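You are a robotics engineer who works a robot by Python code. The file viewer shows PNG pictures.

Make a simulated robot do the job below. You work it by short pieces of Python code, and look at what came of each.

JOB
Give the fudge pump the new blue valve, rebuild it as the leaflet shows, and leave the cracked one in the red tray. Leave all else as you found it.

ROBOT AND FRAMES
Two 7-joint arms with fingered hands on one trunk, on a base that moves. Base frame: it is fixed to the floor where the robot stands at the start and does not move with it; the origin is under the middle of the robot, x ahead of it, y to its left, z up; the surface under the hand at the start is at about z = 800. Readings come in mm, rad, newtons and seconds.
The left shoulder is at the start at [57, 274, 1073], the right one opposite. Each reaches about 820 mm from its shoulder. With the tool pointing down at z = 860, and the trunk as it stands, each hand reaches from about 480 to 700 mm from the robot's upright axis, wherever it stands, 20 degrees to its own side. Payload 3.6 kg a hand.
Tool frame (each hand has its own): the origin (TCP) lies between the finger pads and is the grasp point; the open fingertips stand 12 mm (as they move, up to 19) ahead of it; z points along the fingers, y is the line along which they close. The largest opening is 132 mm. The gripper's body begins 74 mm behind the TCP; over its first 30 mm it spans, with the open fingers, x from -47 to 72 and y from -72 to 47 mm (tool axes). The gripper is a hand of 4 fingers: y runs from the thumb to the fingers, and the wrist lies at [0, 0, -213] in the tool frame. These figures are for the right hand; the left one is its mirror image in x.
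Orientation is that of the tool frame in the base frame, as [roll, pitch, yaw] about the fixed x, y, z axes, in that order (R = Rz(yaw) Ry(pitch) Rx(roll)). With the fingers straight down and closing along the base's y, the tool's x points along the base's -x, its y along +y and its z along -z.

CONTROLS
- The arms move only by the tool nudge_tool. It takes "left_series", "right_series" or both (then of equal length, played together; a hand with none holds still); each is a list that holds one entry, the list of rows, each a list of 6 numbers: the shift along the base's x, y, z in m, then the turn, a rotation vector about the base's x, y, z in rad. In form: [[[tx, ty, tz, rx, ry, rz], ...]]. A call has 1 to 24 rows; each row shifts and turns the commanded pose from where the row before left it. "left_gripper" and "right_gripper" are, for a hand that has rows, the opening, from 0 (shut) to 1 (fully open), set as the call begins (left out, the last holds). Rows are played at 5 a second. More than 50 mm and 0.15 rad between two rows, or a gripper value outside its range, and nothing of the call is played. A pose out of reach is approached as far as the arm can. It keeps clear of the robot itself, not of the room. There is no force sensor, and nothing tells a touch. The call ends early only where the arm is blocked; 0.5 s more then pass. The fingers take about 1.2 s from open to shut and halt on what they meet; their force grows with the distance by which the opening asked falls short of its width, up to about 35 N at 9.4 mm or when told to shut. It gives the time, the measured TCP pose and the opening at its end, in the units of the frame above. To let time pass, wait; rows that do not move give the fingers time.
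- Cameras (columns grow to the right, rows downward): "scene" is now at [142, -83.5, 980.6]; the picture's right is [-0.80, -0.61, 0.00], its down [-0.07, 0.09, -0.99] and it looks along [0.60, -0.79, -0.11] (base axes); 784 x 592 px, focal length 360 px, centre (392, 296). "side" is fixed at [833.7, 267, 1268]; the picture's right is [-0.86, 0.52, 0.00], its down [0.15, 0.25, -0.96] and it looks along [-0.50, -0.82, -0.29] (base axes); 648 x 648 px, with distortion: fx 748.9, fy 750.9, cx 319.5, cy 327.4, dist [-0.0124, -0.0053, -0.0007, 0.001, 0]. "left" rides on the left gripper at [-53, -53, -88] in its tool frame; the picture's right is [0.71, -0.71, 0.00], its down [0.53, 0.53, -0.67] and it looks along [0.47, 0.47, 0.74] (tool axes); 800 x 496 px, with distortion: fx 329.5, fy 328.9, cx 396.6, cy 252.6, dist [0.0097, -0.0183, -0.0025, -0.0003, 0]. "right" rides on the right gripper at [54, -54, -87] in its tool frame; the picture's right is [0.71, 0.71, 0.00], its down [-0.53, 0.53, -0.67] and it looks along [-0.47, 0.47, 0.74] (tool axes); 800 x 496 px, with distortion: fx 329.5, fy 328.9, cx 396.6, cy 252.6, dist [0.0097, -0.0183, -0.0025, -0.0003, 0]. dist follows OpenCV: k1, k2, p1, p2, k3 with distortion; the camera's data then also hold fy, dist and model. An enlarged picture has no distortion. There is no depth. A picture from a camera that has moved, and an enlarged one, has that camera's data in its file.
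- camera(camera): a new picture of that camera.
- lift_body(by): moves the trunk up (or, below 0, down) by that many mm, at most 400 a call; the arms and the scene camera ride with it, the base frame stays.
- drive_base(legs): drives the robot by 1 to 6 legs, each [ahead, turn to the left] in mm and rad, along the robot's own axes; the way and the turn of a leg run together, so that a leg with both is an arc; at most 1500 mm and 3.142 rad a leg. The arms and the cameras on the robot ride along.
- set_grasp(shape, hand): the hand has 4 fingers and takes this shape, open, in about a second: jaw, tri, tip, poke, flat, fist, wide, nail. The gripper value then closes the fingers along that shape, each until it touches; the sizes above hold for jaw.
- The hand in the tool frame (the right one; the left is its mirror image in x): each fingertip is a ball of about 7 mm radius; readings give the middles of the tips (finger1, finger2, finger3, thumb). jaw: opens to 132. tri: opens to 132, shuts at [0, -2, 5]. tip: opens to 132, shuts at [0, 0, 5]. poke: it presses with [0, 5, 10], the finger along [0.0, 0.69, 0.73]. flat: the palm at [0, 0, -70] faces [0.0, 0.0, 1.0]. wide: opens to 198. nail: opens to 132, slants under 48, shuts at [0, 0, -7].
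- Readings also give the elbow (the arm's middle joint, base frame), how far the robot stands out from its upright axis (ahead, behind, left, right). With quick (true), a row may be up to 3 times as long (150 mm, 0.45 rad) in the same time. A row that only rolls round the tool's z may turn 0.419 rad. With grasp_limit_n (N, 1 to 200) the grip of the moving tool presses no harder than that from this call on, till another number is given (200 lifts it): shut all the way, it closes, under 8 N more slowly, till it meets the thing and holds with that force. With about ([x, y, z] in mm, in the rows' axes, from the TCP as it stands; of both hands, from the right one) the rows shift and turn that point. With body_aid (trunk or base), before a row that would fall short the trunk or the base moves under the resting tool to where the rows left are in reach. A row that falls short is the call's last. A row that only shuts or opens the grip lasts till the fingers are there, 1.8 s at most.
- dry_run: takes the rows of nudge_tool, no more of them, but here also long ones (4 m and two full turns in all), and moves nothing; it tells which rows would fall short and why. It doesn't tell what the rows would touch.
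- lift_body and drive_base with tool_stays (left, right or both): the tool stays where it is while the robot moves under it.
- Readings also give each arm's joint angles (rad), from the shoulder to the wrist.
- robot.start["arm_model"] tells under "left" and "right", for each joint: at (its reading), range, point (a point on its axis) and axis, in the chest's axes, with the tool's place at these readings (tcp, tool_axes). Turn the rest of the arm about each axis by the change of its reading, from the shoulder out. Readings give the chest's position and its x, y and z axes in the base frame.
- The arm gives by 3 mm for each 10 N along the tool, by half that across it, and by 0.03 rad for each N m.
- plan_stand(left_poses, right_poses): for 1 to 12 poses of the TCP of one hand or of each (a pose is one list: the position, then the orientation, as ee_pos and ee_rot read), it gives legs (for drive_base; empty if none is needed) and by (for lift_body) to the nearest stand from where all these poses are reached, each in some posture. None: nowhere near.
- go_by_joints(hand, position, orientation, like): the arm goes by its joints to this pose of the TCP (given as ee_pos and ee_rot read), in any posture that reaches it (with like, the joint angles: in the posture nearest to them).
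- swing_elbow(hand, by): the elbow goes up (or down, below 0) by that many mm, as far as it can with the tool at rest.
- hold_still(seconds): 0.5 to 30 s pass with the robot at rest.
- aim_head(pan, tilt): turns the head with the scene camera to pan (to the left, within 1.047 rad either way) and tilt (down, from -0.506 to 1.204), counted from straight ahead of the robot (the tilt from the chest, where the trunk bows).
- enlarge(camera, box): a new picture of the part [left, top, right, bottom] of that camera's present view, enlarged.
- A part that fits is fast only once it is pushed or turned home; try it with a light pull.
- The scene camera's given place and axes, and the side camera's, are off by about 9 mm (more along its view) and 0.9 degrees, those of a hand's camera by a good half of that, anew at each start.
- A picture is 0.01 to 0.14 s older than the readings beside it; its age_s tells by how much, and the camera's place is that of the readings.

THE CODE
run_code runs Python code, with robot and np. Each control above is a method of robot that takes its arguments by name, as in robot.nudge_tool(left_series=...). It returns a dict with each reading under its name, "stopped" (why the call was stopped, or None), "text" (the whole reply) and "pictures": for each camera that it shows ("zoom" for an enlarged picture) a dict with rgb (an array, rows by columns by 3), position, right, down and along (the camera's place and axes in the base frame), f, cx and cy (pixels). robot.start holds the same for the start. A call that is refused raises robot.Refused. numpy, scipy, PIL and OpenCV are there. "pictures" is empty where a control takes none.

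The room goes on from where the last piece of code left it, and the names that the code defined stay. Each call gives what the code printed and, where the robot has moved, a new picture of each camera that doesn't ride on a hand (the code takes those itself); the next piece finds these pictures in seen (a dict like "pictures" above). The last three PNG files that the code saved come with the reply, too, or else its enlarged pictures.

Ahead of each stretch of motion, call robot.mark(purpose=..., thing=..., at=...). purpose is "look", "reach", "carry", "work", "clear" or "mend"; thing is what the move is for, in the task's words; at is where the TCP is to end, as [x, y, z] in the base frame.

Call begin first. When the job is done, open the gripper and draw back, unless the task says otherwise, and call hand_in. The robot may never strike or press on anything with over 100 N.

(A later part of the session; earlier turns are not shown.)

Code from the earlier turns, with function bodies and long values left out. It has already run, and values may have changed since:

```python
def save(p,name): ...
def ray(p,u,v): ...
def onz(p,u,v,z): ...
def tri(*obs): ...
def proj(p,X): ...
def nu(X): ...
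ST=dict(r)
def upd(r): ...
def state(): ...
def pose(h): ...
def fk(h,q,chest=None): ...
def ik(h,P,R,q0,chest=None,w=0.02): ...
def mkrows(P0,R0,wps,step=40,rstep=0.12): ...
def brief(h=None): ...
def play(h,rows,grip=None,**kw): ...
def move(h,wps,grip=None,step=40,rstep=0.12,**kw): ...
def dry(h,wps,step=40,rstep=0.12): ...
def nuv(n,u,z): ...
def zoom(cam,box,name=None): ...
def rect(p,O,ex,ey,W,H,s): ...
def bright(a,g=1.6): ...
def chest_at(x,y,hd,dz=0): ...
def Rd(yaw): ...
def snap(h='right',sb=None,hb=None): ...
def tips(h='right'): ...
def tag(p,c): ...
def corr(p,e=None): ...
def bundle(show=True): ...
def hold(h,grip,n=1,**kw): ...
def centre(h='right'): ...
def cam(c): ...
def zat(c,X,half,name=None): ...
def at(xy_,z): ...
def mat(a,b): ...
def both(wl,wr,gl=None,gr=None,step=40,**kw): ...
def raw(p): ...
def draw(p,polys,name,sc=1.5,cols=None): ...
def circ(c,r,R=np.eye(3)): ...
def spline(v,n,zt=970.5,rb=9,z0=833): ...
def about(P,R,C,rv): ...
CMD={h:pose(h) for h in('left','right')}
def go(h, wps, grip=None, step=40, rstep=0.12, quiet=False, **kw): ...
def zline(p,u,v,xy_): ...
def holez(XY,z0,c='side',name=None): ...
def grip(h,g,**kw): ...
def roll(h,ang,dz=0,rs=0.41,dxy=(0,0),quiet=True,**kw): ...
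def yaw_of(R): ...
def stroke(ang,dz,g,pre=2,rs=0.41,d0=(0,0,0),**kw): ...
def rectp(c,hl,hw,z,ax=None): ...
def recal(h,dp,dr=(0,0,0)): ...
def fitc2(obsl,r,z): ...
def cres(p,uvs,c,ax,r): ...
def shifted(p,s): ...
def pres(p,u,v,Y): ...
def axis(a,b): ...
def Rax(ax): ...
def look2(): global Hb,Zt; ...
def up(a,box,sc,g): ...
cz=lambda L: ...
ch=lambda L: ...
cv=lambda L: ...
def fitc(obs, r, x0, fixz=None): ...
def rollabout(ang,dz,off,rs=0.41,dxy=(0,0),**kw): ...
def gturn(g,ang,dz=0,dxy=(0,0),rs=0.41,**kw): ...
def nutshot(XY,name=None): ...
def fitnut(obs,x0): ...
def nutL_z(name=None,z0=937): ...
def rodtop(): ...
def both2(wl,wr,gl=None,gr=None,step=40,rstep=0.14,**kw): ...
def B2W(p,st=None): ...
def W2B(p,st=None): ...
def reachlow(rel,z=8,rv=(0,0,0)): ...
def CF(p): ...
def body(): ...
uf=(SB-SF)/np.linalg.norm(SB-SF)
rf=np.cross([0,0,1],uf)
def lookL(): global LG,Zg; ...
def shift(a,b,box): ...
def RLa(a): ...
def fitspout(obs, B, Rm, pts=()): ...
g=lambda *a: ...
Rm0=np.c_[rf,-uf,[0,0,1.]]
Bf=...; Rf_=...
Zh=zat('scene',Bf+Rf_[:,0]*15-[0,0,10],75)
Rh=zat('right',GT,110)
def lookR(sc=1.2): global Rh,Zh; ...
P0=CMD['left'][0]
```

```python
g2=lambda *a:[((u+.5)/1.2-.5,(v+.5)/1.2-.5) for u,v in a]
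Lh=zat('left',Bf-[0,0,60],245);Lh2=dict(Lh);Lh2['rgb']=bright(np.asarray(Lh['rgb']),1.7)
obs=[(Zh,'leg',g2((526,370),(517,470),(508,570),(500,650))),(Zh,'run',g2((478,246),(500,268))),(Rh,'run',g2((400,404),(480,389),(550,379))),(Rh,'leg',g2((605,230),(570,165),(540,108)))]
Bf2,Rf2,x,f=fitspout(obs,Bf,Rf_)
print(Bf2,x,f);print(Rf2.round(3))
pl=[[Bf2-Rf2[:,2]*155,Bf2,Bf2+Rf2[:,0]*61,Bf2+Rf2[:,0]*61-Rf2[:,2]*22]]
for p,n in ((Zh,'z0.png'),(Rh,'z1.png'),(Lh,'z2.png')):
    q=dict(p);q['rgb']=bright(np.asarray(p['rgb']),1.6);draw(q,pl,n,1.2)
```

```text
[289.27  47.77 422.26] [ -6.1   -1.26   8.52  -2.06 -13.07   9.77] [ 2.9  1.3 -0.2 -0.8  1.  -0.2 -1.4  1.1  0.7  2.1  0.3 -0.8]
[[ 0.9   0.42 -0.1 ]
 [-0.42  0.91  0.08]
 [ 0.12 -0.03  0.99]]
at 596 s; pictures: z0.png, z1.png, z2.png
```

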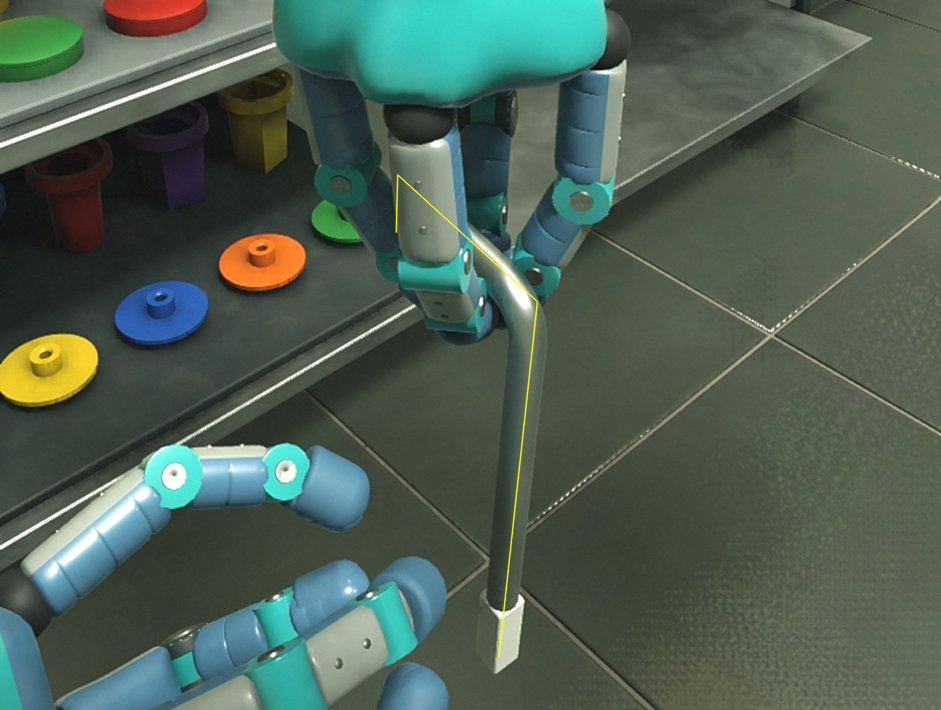

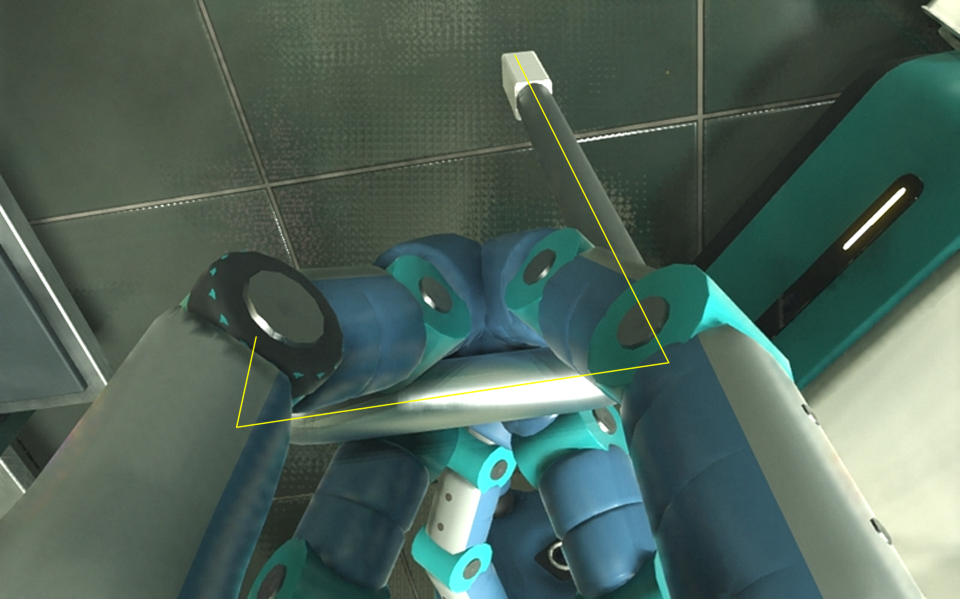

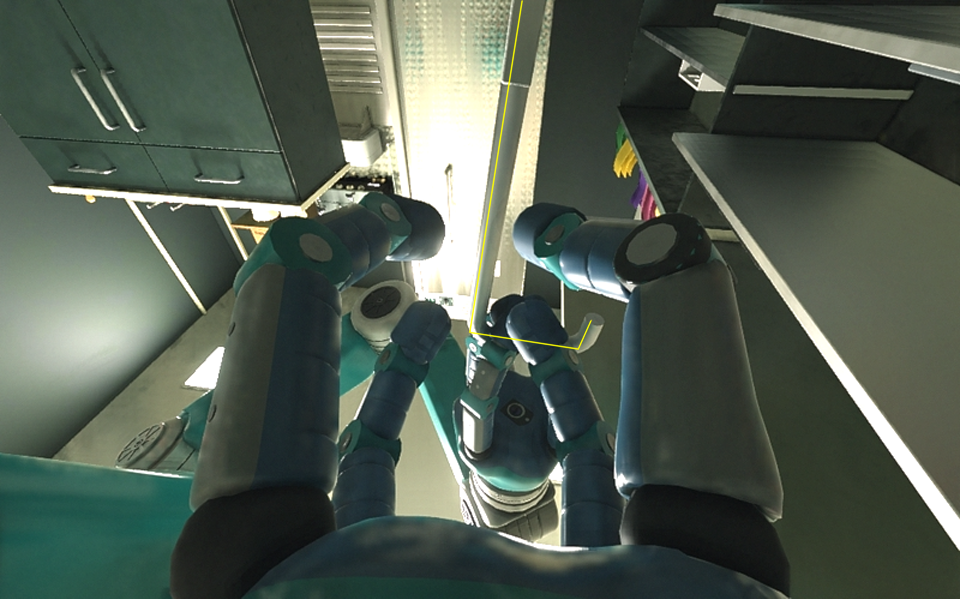

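```python
Q2=Rf2@Rm0.T
LP=Bf2-Rf2[:,2]*90+Rf2[:,0]*1.5
TL=LP+Rf2[:,1]*7.0
e=np.array([2.0,-0.4,-0.3])
RL2=Q2@RLa(np.pi/2)
robot.mark(purpose="mend",thing="spout",at=[float(x) for x in TL])
go('left',[(TL-e+Rf2[:,1]*24,RL2,14),(TL-e,None,12)],rstep=0.08)
print(TL)
P,R=pose('left');ax=P+R@np.array([0,0,7.])
Zh=zat('scene',LP,90);Lh=zat('left',ax,200);Rh=zat('right',LP,90)
pl=[[Bf2-Rf2[:,2]*155,Bf2],[ax-Rf2[:,2]*30,ax+Rf2[:,2]*30]]
for p,n in ((Zh,'z0.png'),(Rh,'z1.png'),(Lh,'z2.png')):
    q=dict(p);q['rgb']=bright(np.asarray(p['rgb']),1.6);draw(q,pl,n,1.2,cols=[(255,255,0),(255,0,0)])
print(R.T@(LP-P))
```

```text
left at [301.6  47.  332. ] err [ 1.4 -0.1 -1.2] roterr(mrad) [ 4.  1. -3.] open 33.7 j7 1.552 t 596.9
[302.19  46.68 332.91]
[1.16 0.03 7.06]
at 597 s; pictures: scene, side, z0.png, z1.png, z2.png
```

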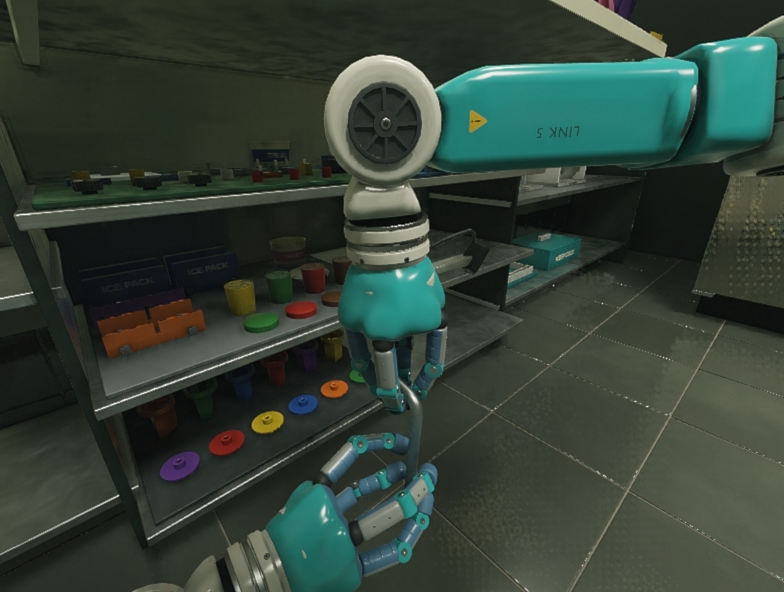

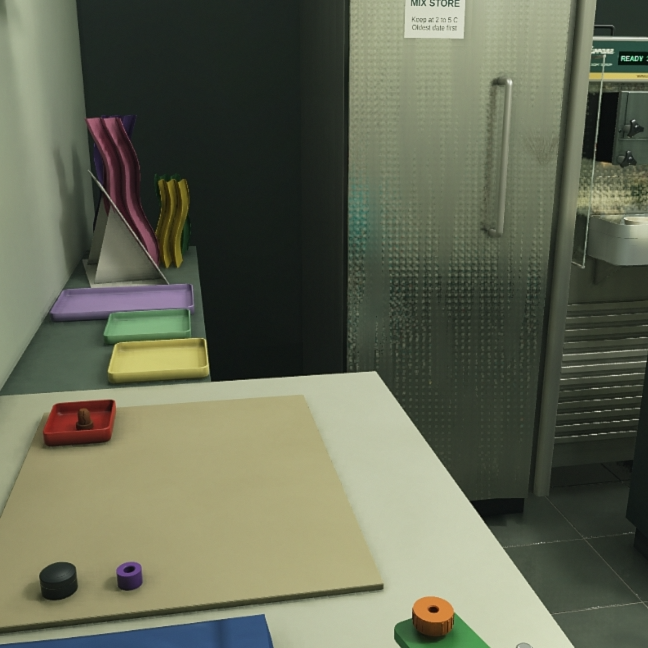

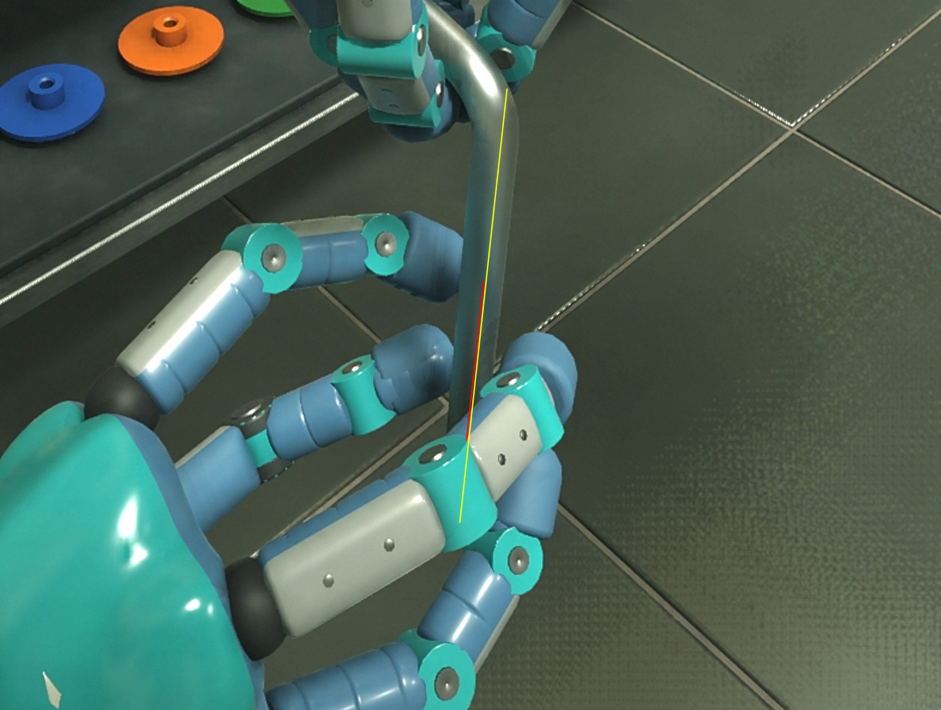

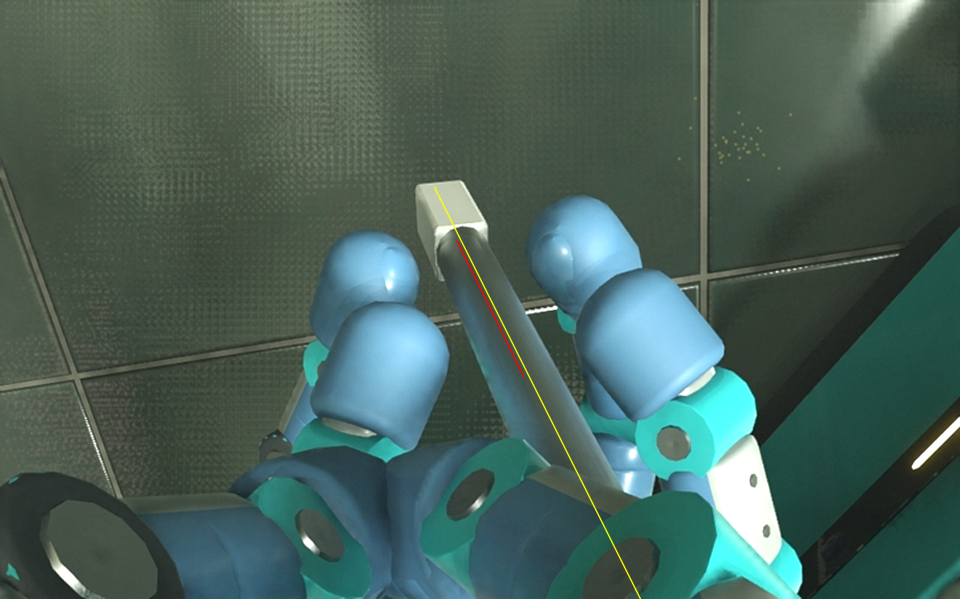

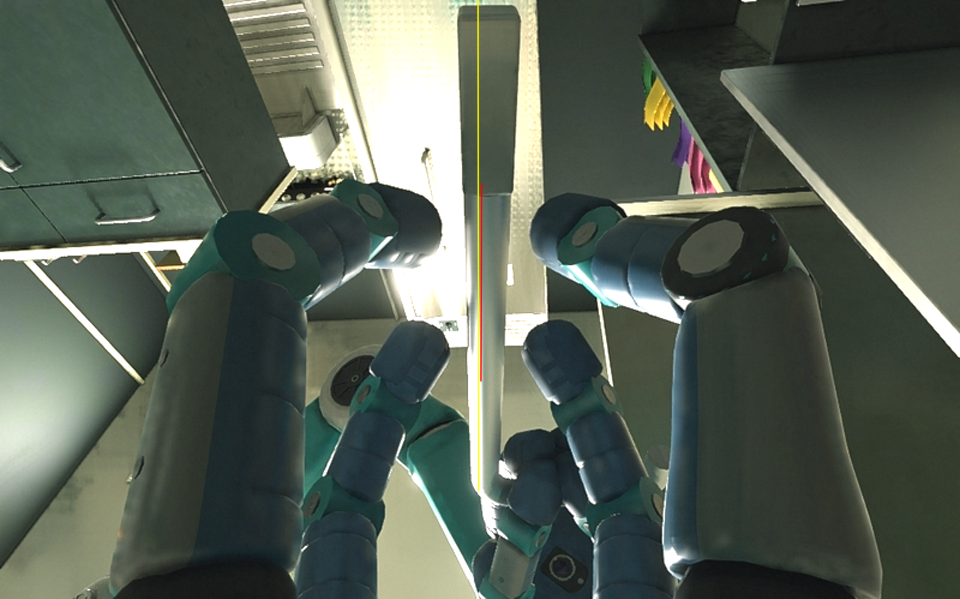

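```python
hold('left',0.0,grasp_limit_n=15)
P,R=pose('left');ax=P+R@np.array([0,0,7.])
Zh=zat('scene',LP+[0,0,25],130);Lh=zat('left',ax,200);Rh=zat('right',LP+[0,0,40],150)
pl=[[Bf2-Rf2[:,2]*155,Bf2,Bf2+Rf2[:,0]*61],[ax-Rf2[:,2]*30,ax+Rf2[:,2]*30]]
for p,n in ((Zh,'z0.png'),(Rh,'z1.png'),(Lh,'z2.png')):
    q=dict(p);q['rgb']=bright(np.asarray(p['rgb']),1.6);draw(q,pl,n,1.2,cols=[(255,255,0),(255,0,0)])
```

```text
left pos [301.5, 47.5, 332.0] rot [1.532, -0.901, -0.411] open 13.8 q [0.565, 0.511, -1.016, 1.7, -2.126, -0.351, 1.55]
 tips [[-6.0, 0.4, 1.4], [0.4, 8.6, 1.0], [7.5, 0.0, 1.8], [0.8, -7.7, 2.1]] centre [301.6  47.5 332.9]
at 599 s; pictures: scene, side, z0.png, z1.png, z2.png
```

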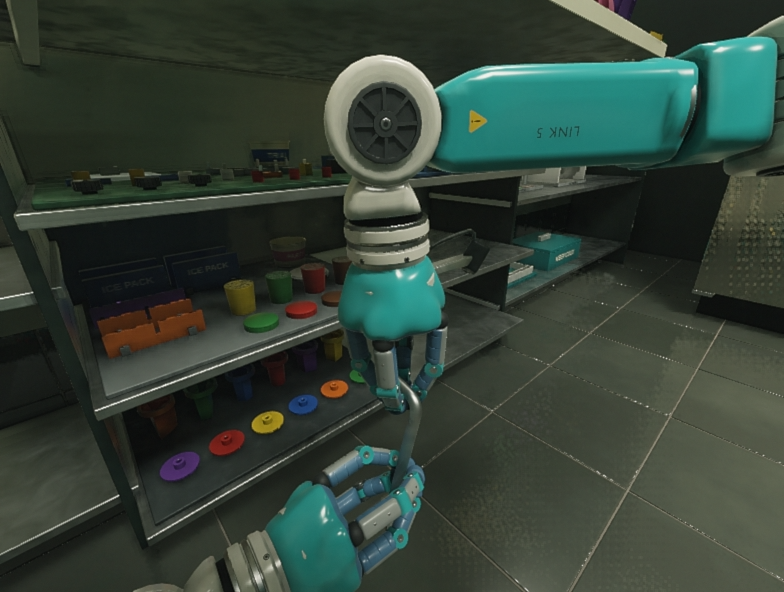

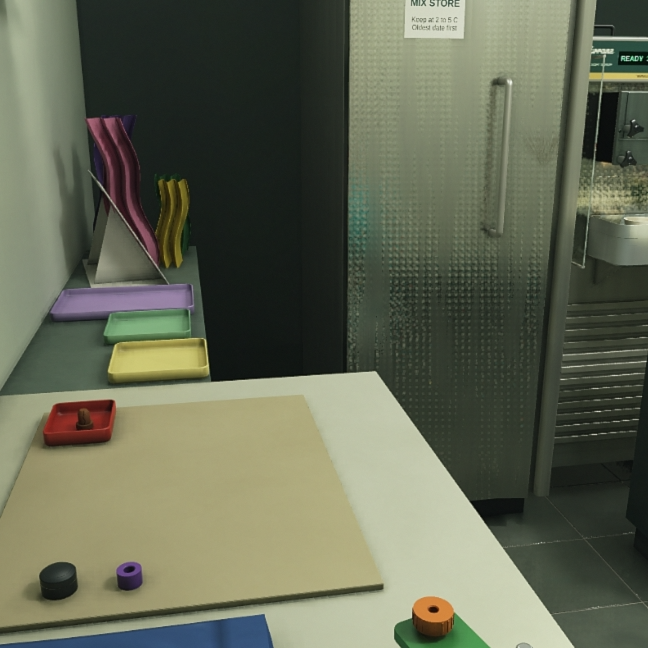

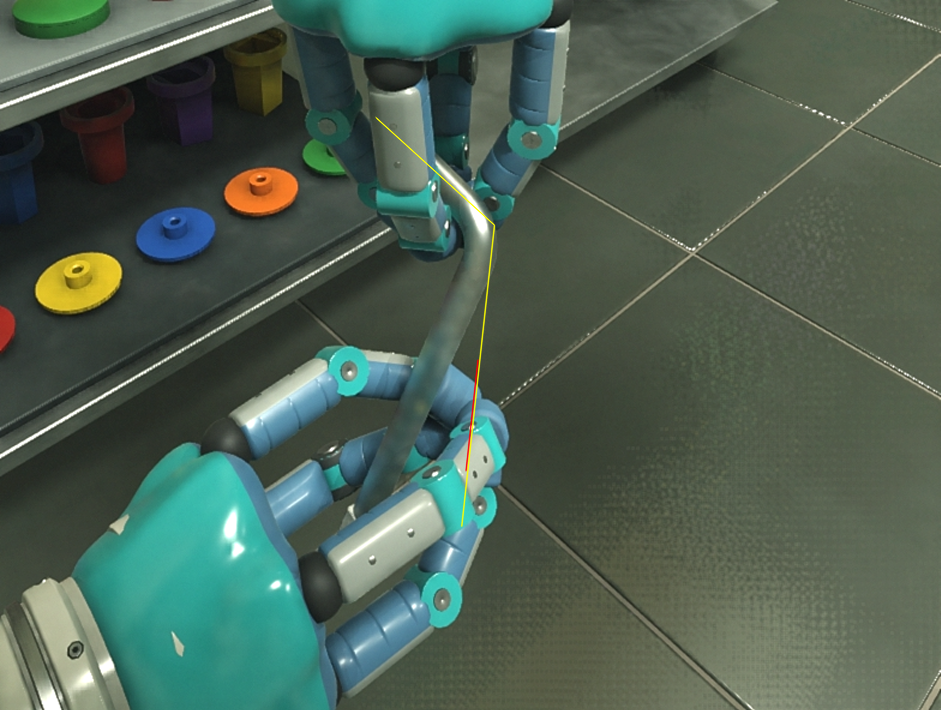

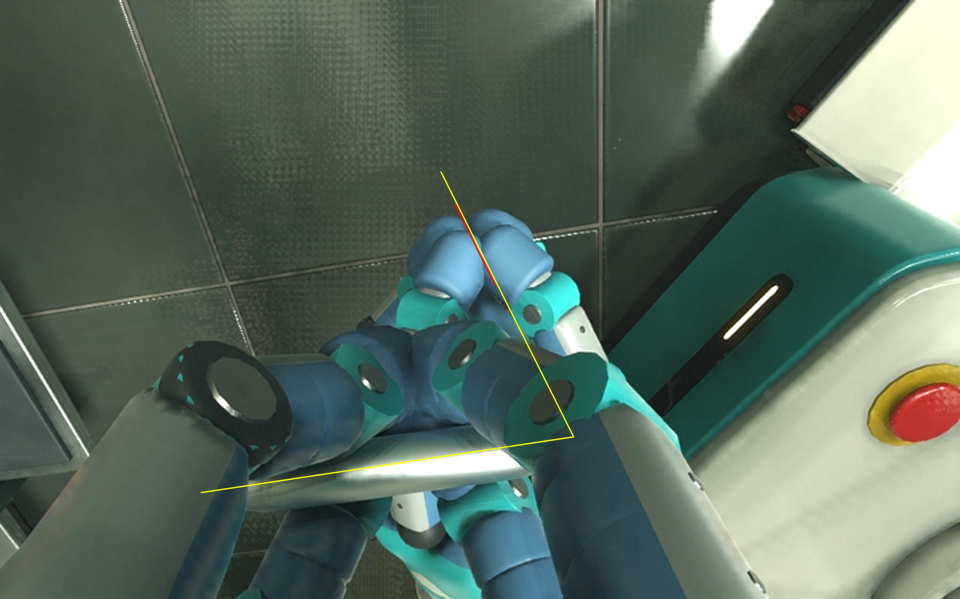

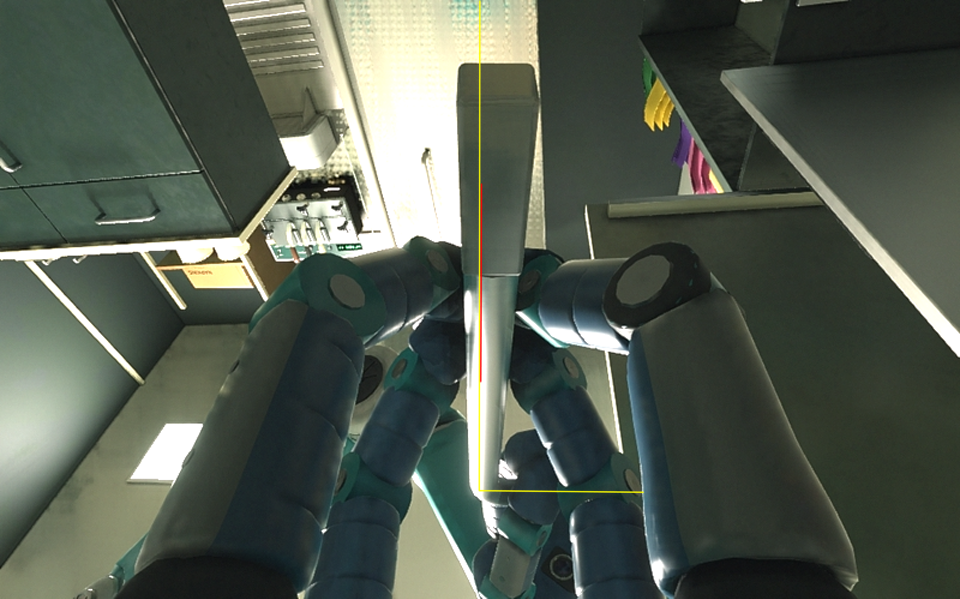

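```python
P0=CMD['left'][0];tg=P0-Rf2[:,2]*50
rows=[[0.]*6]*1+mkrows(P0,CMD['left'][1],[(tg,None)],17,0.1)
print(robot.dry_run(left_series=[rows])['text'][:200])
play('left',rows,0.28);CMD['left']=(tg,CMD['left'][1])
print(pose('left')[0],tg,ST['time'],ST['right_fingertips'])
P,R=pose('left');ax=P+R@np.array([0,0,7.])
Zh=zat('scene',LP+[0,0,5],130);Lh=zat('left',ax,200);Rh=zat('right',LP-[0,0,10],110)
pl=[[Bf2-Rf2[:,2]*155,Bf2,Bf2+Rf2[:,0]*61],[ax-Rf2[:,2]*13,ax+Rf2[:,2]*13]]
for p,n in ((Zh,'z0.png'),(Rh,'z1.png'),(Lh,'z2.png')):
    q=dict(p);q['rgb']=bright(np.asarray(p['rgb']),1.6);draw(q,pl,n,1.2,cols=[(255,255,0),(255,0,0)])
```

```text
every row is in reach
left fingertips at the last pose, as now bent (base frame): [[302.0, 42.0, 279.0], [301.0, 44.0, 287.0], [308.0, 40.0, 287.0], [310.0, 38.0, 279.0]]
[305.2  43.1 282.7] [304.97  43.3  283.58] 600.2 [[5.4, 0.2, 6.6], [-0.6, 5.7, 6.0], [-4.5, -0.2, 6.2], [0.0, -6.0, 5.6]]
at 600 s; pictures: scene, side, z0.png, z1.png, z2.png
```

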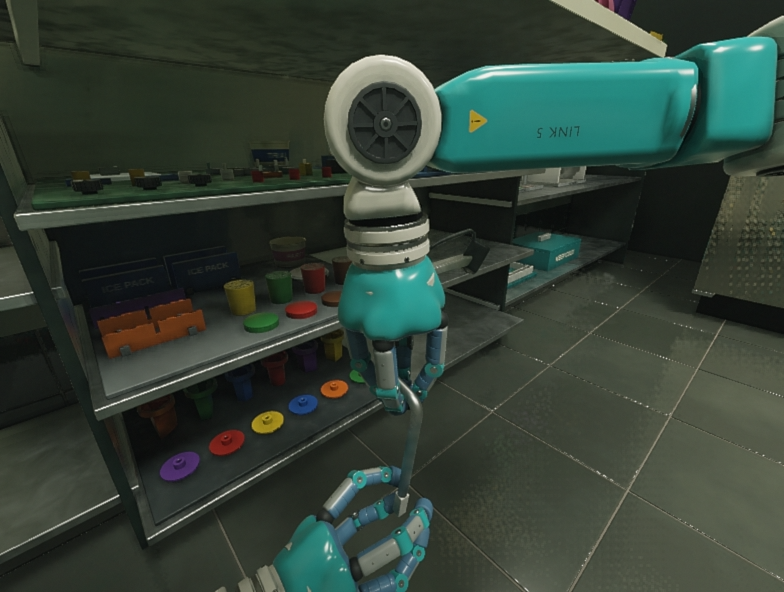

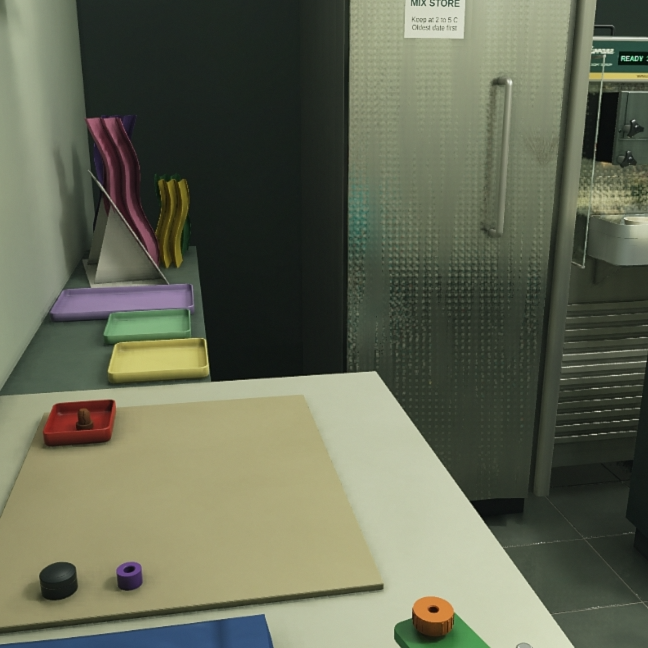

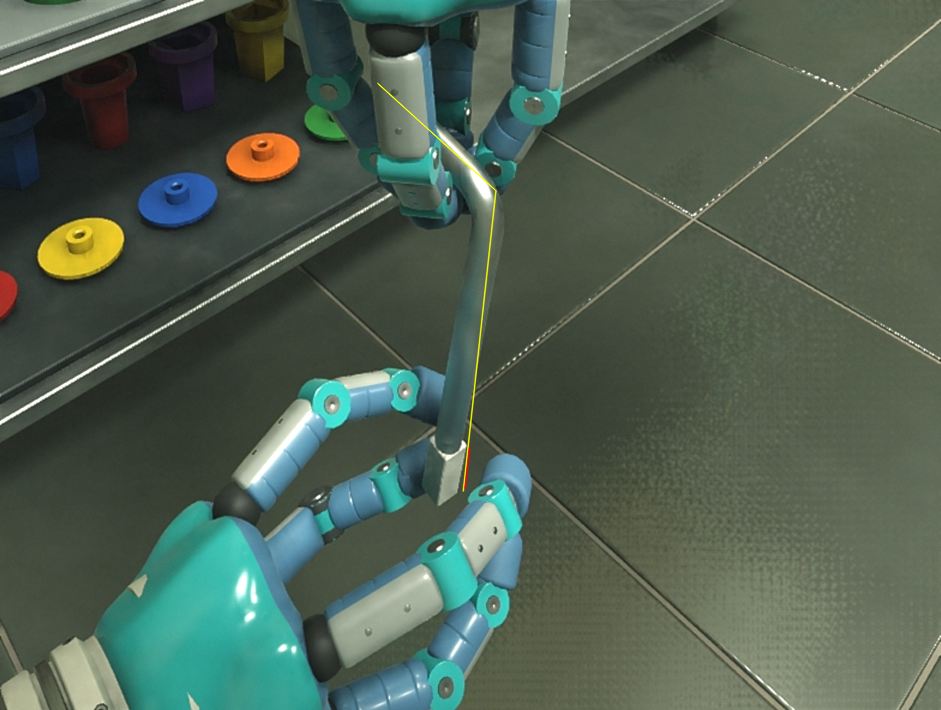

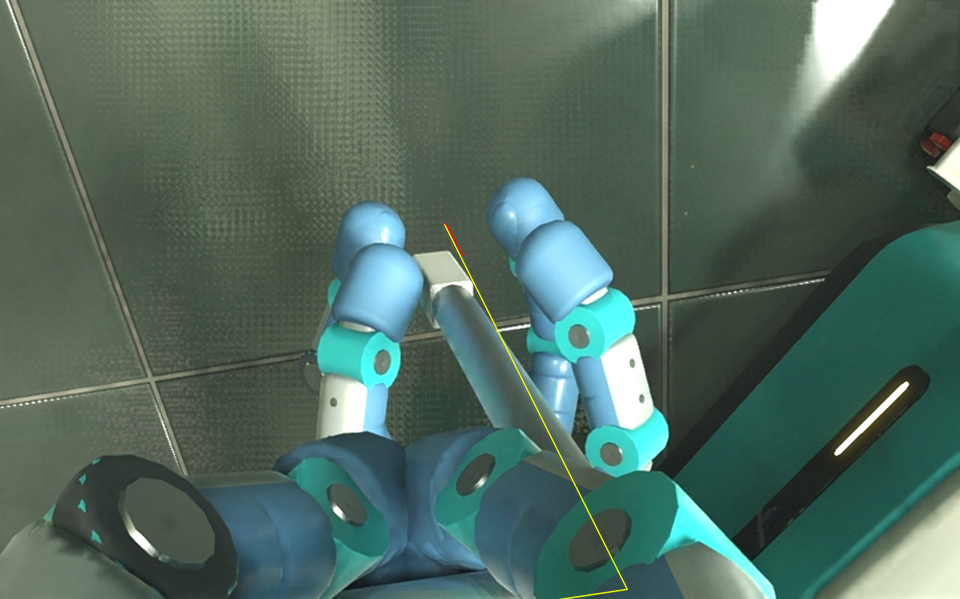

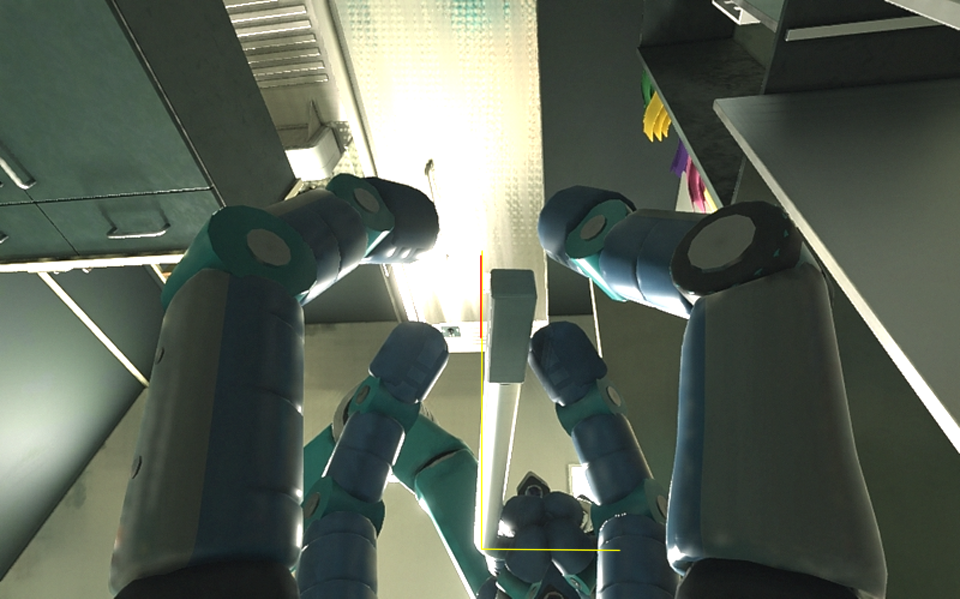

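```python
a0=np.asarray(zat('left',ax,200)['rgb']).astype(float)
upd(robot.hold_still(seconds=1.0))
P,R=pose('left');ax=P+R@np.array([0,0,7.])
Zh=zat('scene',LP+[0,0,5],130);Lh=zat('left',ax,200);Rh=zat('right',LP-[0,0,10],110)
a1=np.asarray(Lh['rgb']).astype(float);print(np.abs(a1-a0)[200:330,390:470].mean(),ST['time'])
for p,n in ((Zh,'z0.png'),(Rh,'z1.png'),(Lh,'z2.png')):
    q=dict(p);q['rgb']=bright(np.asarray(p['rgb']),1.6);draw(q,[[ax-Rf2[:,2]*13,ax+Rf2[:,2]*13]],n,1.2,cols=[(255,0,0)])
```

```text
6.404358974358974 601.2
at 601 s; pictures: scene, side, z0.png, z1.png, z2.png
```

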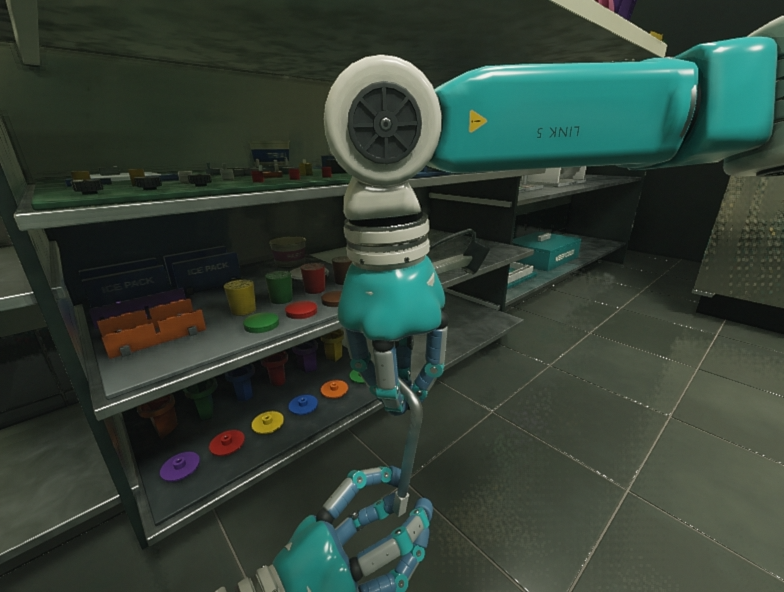

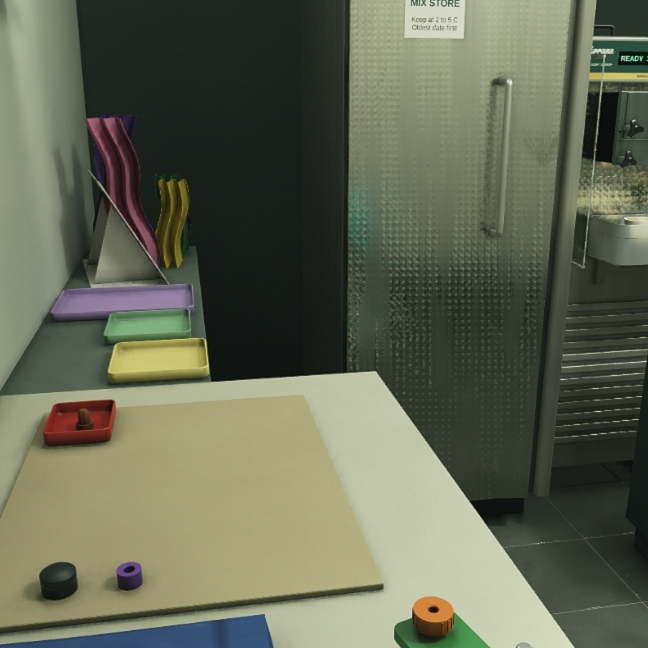

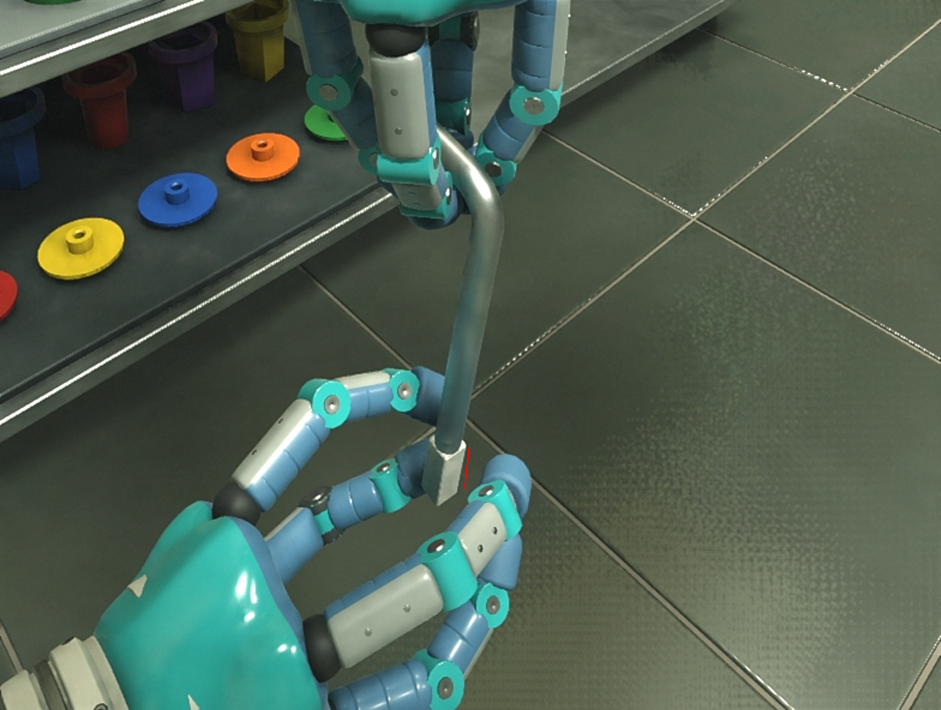

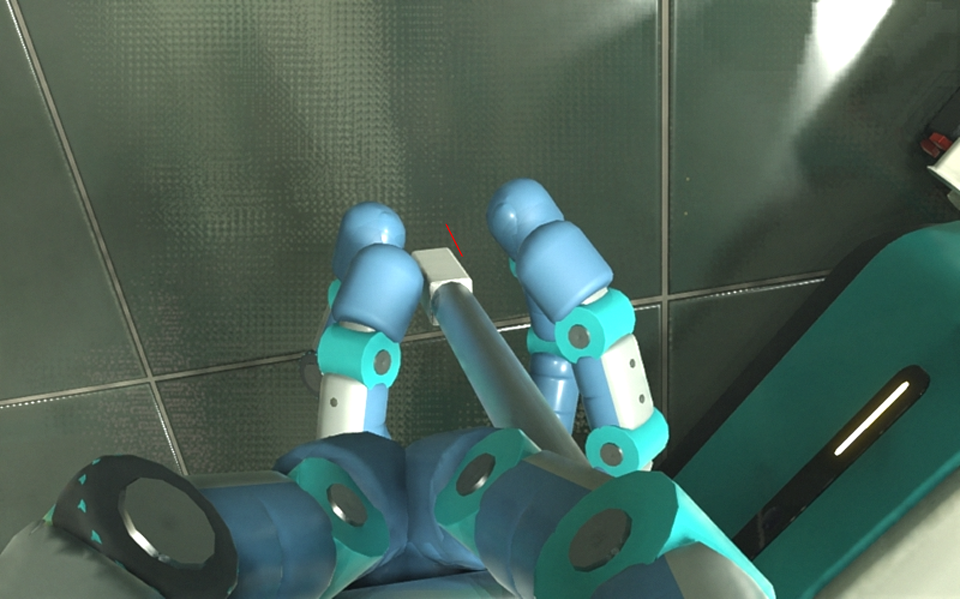

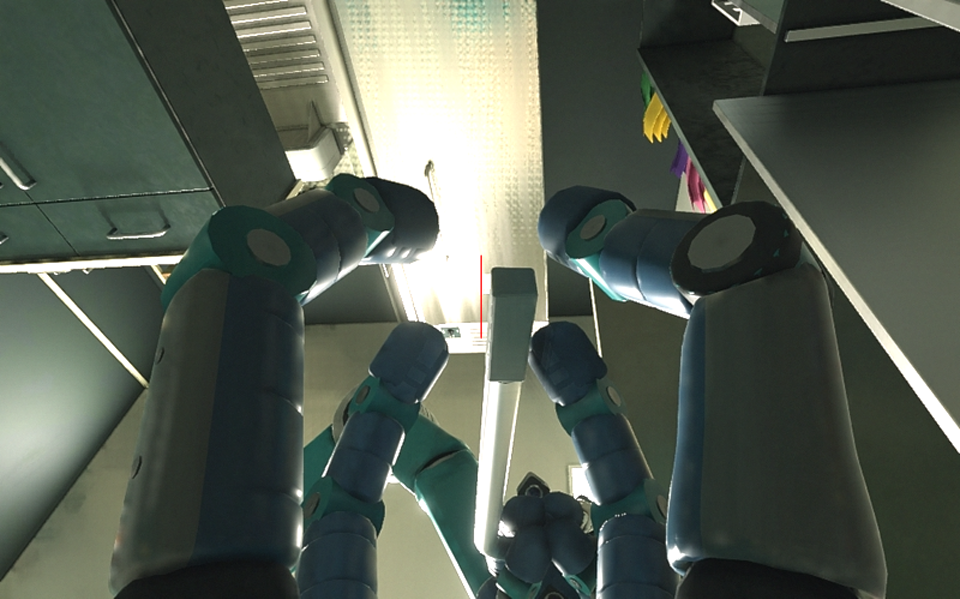

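```python
obs=[(Zh,'leg',g2((482,270),(467,350),(454,420),(444,480))),(Zh,'run',g2((448,145),(468,168))),(Rh,'leg',g2((540,430),(495,365),(455,308))),(Lh,'leg',g2((490,530),(501,420),(507,370),(514,285)))]
Bf3,Rf3,x,f=fitspout(obs,Bf2,Rf2)
print(Bf3,x,f);print(Rf3.round(3))
J=tri((Zh,*g2((450,447))[0]),(Rh,*g2((452,305))[0]));print('junction',J,(Bf3-J[0])@Rf3[:,2])
o,d=ray(Lh,*g2((514,280))[0]);A=np.c_[d,Rf3[:,2]];t=np.linalg.lstsq(A,Bf3-o,rcond=None)[0];print('leg length',t[1])
P,R=pose('left');print('junction in left tool',R.T@(J[0]-P),'bottom',R.T@(Bf3-Rf3[:,2]*t[1]-P))
```

```text
[290.59  39.25 409.38] [  1.32  -8.52 -12.87   6.6   -6.68  -9.12] [ 4.4  2.4  0.5 -2.   0.  -0.   2.9  1.1 -0.8  2.   0.9  1.2 -0.9]
[[ 0.85  0.5  -0.16]
 [-0.51  0.86  0.02]
 [ 0.15  0.06  0.99]]
junction (array([306.6,  44.7, 300.7]), [1.2, 1.2]) 109.70310357920597
leg length 136.05215204459853
junction in left tool [14.48 10.78 -1.48] bottom [ -0.47 -11.85   3.19]
at 601 s; pictures: none, as the robot has not moved
```

```python
Jt=tri((Zh,*g2((450,446))[0]),(Rh,*g2((452,305))[0]),(Lh,*g2((506.5,366))[0]));Jb=tri((Zh,*g2((441,493))[0]),(Lh,*g2((514,280))[0]),(Rh,*g2((434,268))[0]))
print(Jt,Jb,np.linalg.norm(Jt[0]-Jb[0]))
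print(tri((Zh,*g2((450,446))[0]),(Lh,*g2((506.5,366))[0])),tri((Zh,*g2((441,493))[0]),(Lh,*g2((514,280))[0])))
def Lt(X):
    P,R=pose('left');t=R.T@(X-P);return np.array([(t[0]+t[1])/2**.5,(t[0]-t[1])/2**.5,t[2]]).round(1)
print('u, lateral, depth:',Lt(Jt[0]),Lt(Jb[0]),'r dir',Lt(pose('left')[0]+Rf2[:,0]*10))
```

```text
(array([308.1,  43.5, 299.3]), [1.9, 1.9, 2.5]) (array([311.9,  42.2, 270.8]), [1.6, 2.3, 1.4]) 28.78159133890966
(array([308.3,  42.2, 298.5]), [1.9, 1.9]) (array([312.2,  41.2, 270.4]), [1.8, 1.8])
u, lateral, depth: [16.2  4.3 -1.1] [-12.5   5.   -2.2] r dir [ 0. 10. -0.]
at 601 s; pictures: none, as the robot has not moved
```

```python
P0,R0=CMD['left'];zl=R0[:,2];ul=R0@np.array([1,1,0])/2**.5;ll=R0@np.array([1,-1,0])/2**.5
go('left',[(P0+ll*4.9-zl*10+ul*2,None,6)])
P,R=pose('left');ax=P+R@np.array([0,0,8.5])
Zh=zat('scene',LP-[0,0,20],80);Lh=zat('left',ax,150);Rh=zat('right',LP-[0,0,30],70)
for p,n in ((Zh,'z0.png'),(Rh,'z1.png'),(Lh,'z2.png')):
    q=dict(p);q['rgb']=bright(np.asarray(p['rgb']),1.6);draw(q,[[ax-ul*13.5,ax+ul*13.5]],n,1.2,cols=[(255,0,0)])
```

```text
left at [313.   49.3 284.3] err [-0.4 -1.2 -1.6] roterr(mrad) [7. 2. 0.] open 36.8 j7 1.71 t 601.8
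at 602 s; pictures: scene, side, z0.png, z1.png, z2.png
```

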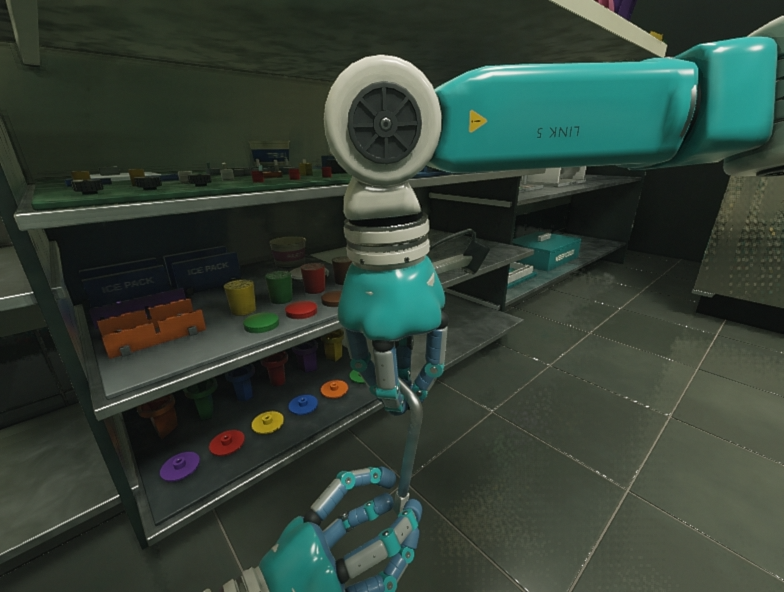

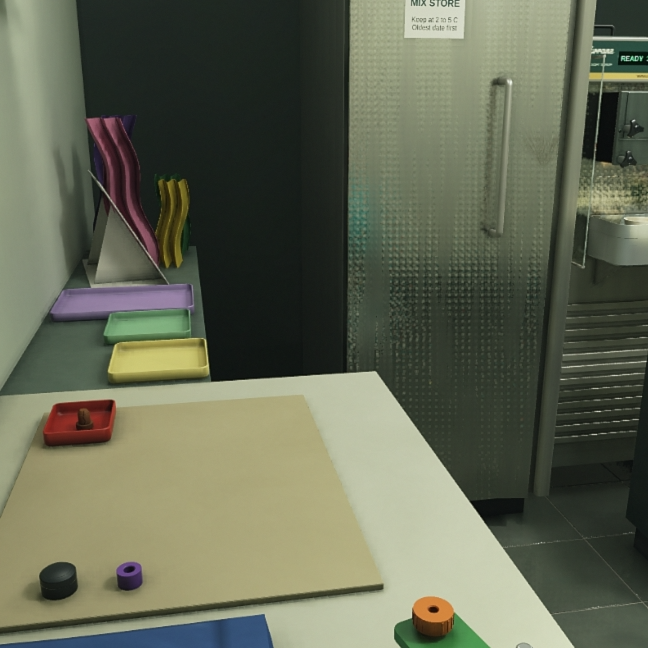

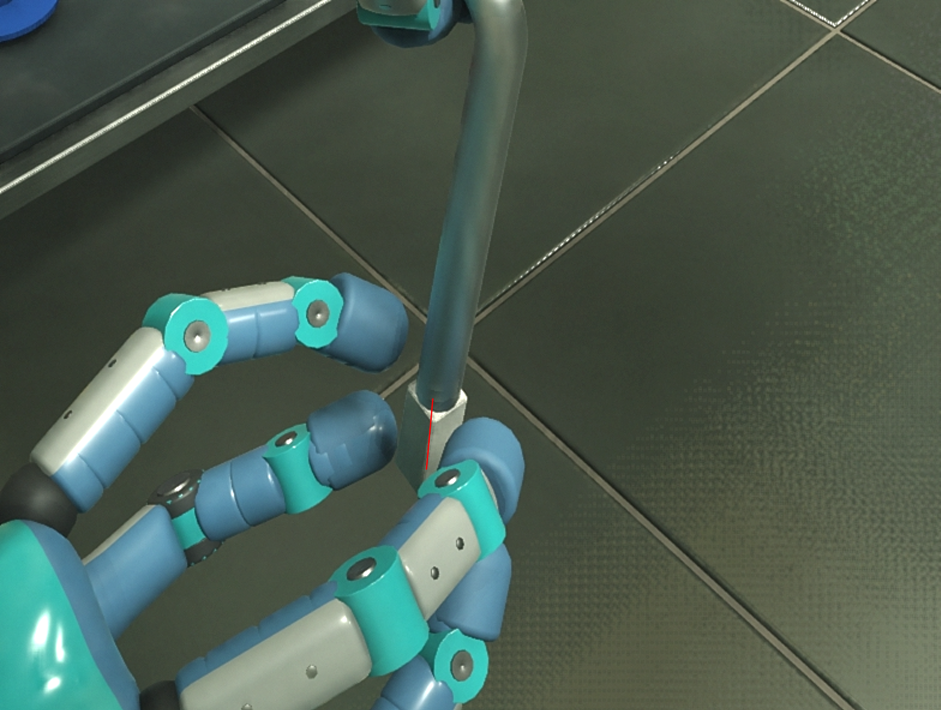

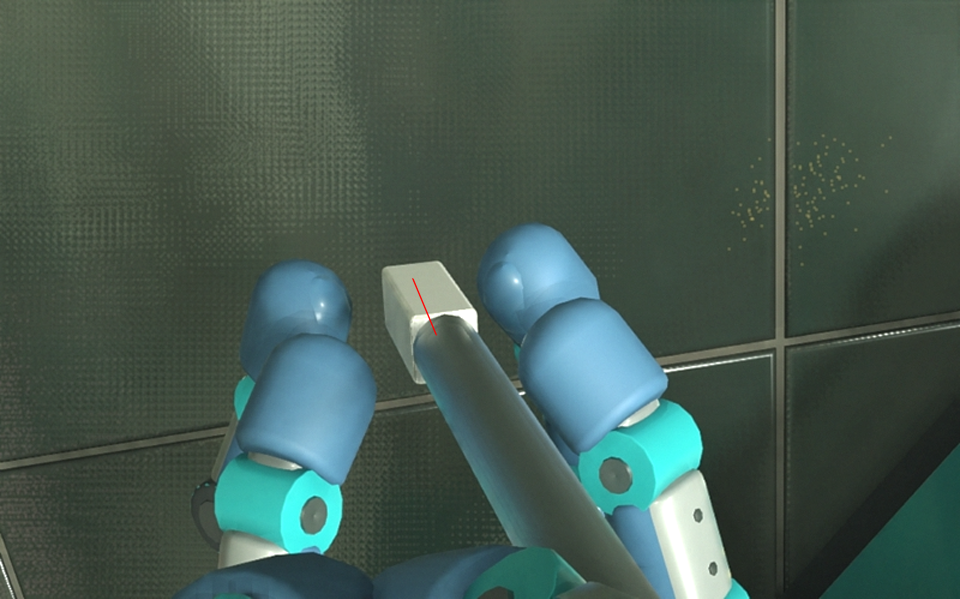

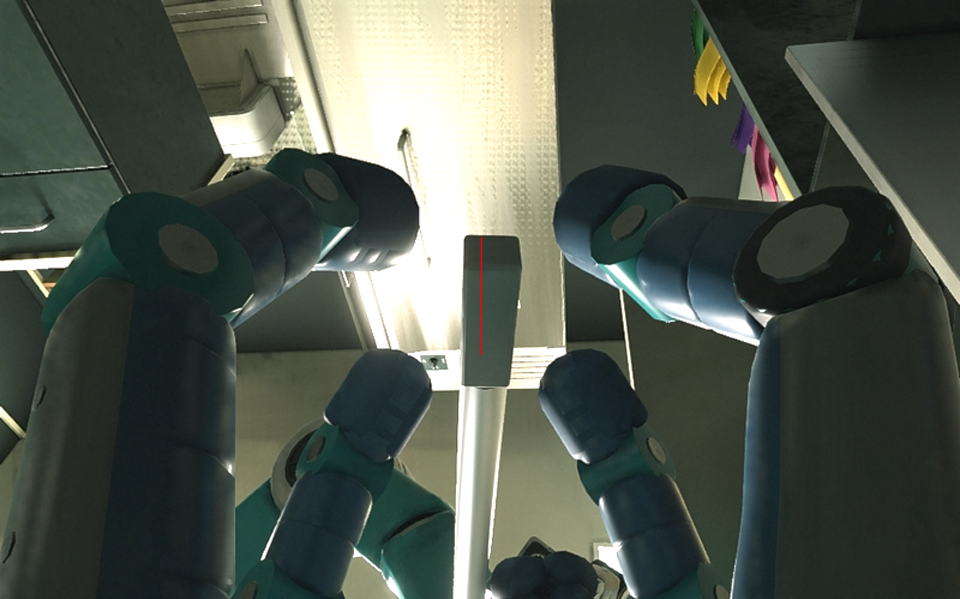

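```python
import inspect
lookL()
S0=corr(cam('scene'));save(S0,'z2.png')
print(CMD['left'][0],CMD['right'][0]); print(pose('left')[1].round(3)); print(pose('right')[1].round(3)); print(rf,uf)
print(Bf2,Rf2.round(3))
```

```text
[313.44  50.45 285.87] [314.13  36.96 415.45]
[[ 0.57 -0.7  -0.42]
 [-0.25  0.34 -0.91]
 [ 0.78  0.62  0.02]]
[[-0.97 -0.25 -0.04]
 [-0.25  0.97 -0.05]
 [ 0.06 -0.04 -1.  ]]
[ 0.87 -0.5   0.  ] [-0.5  -0.87  0.  ]
[289.27  47.77 422.26] [[ 0.9   0.42 -0.1 ]
 [-0.42  0.91  0.08]
 [ 0.12 -0.03  0.99]]
at 602 s; pictures: z0.png, z1.png, z2.png
```

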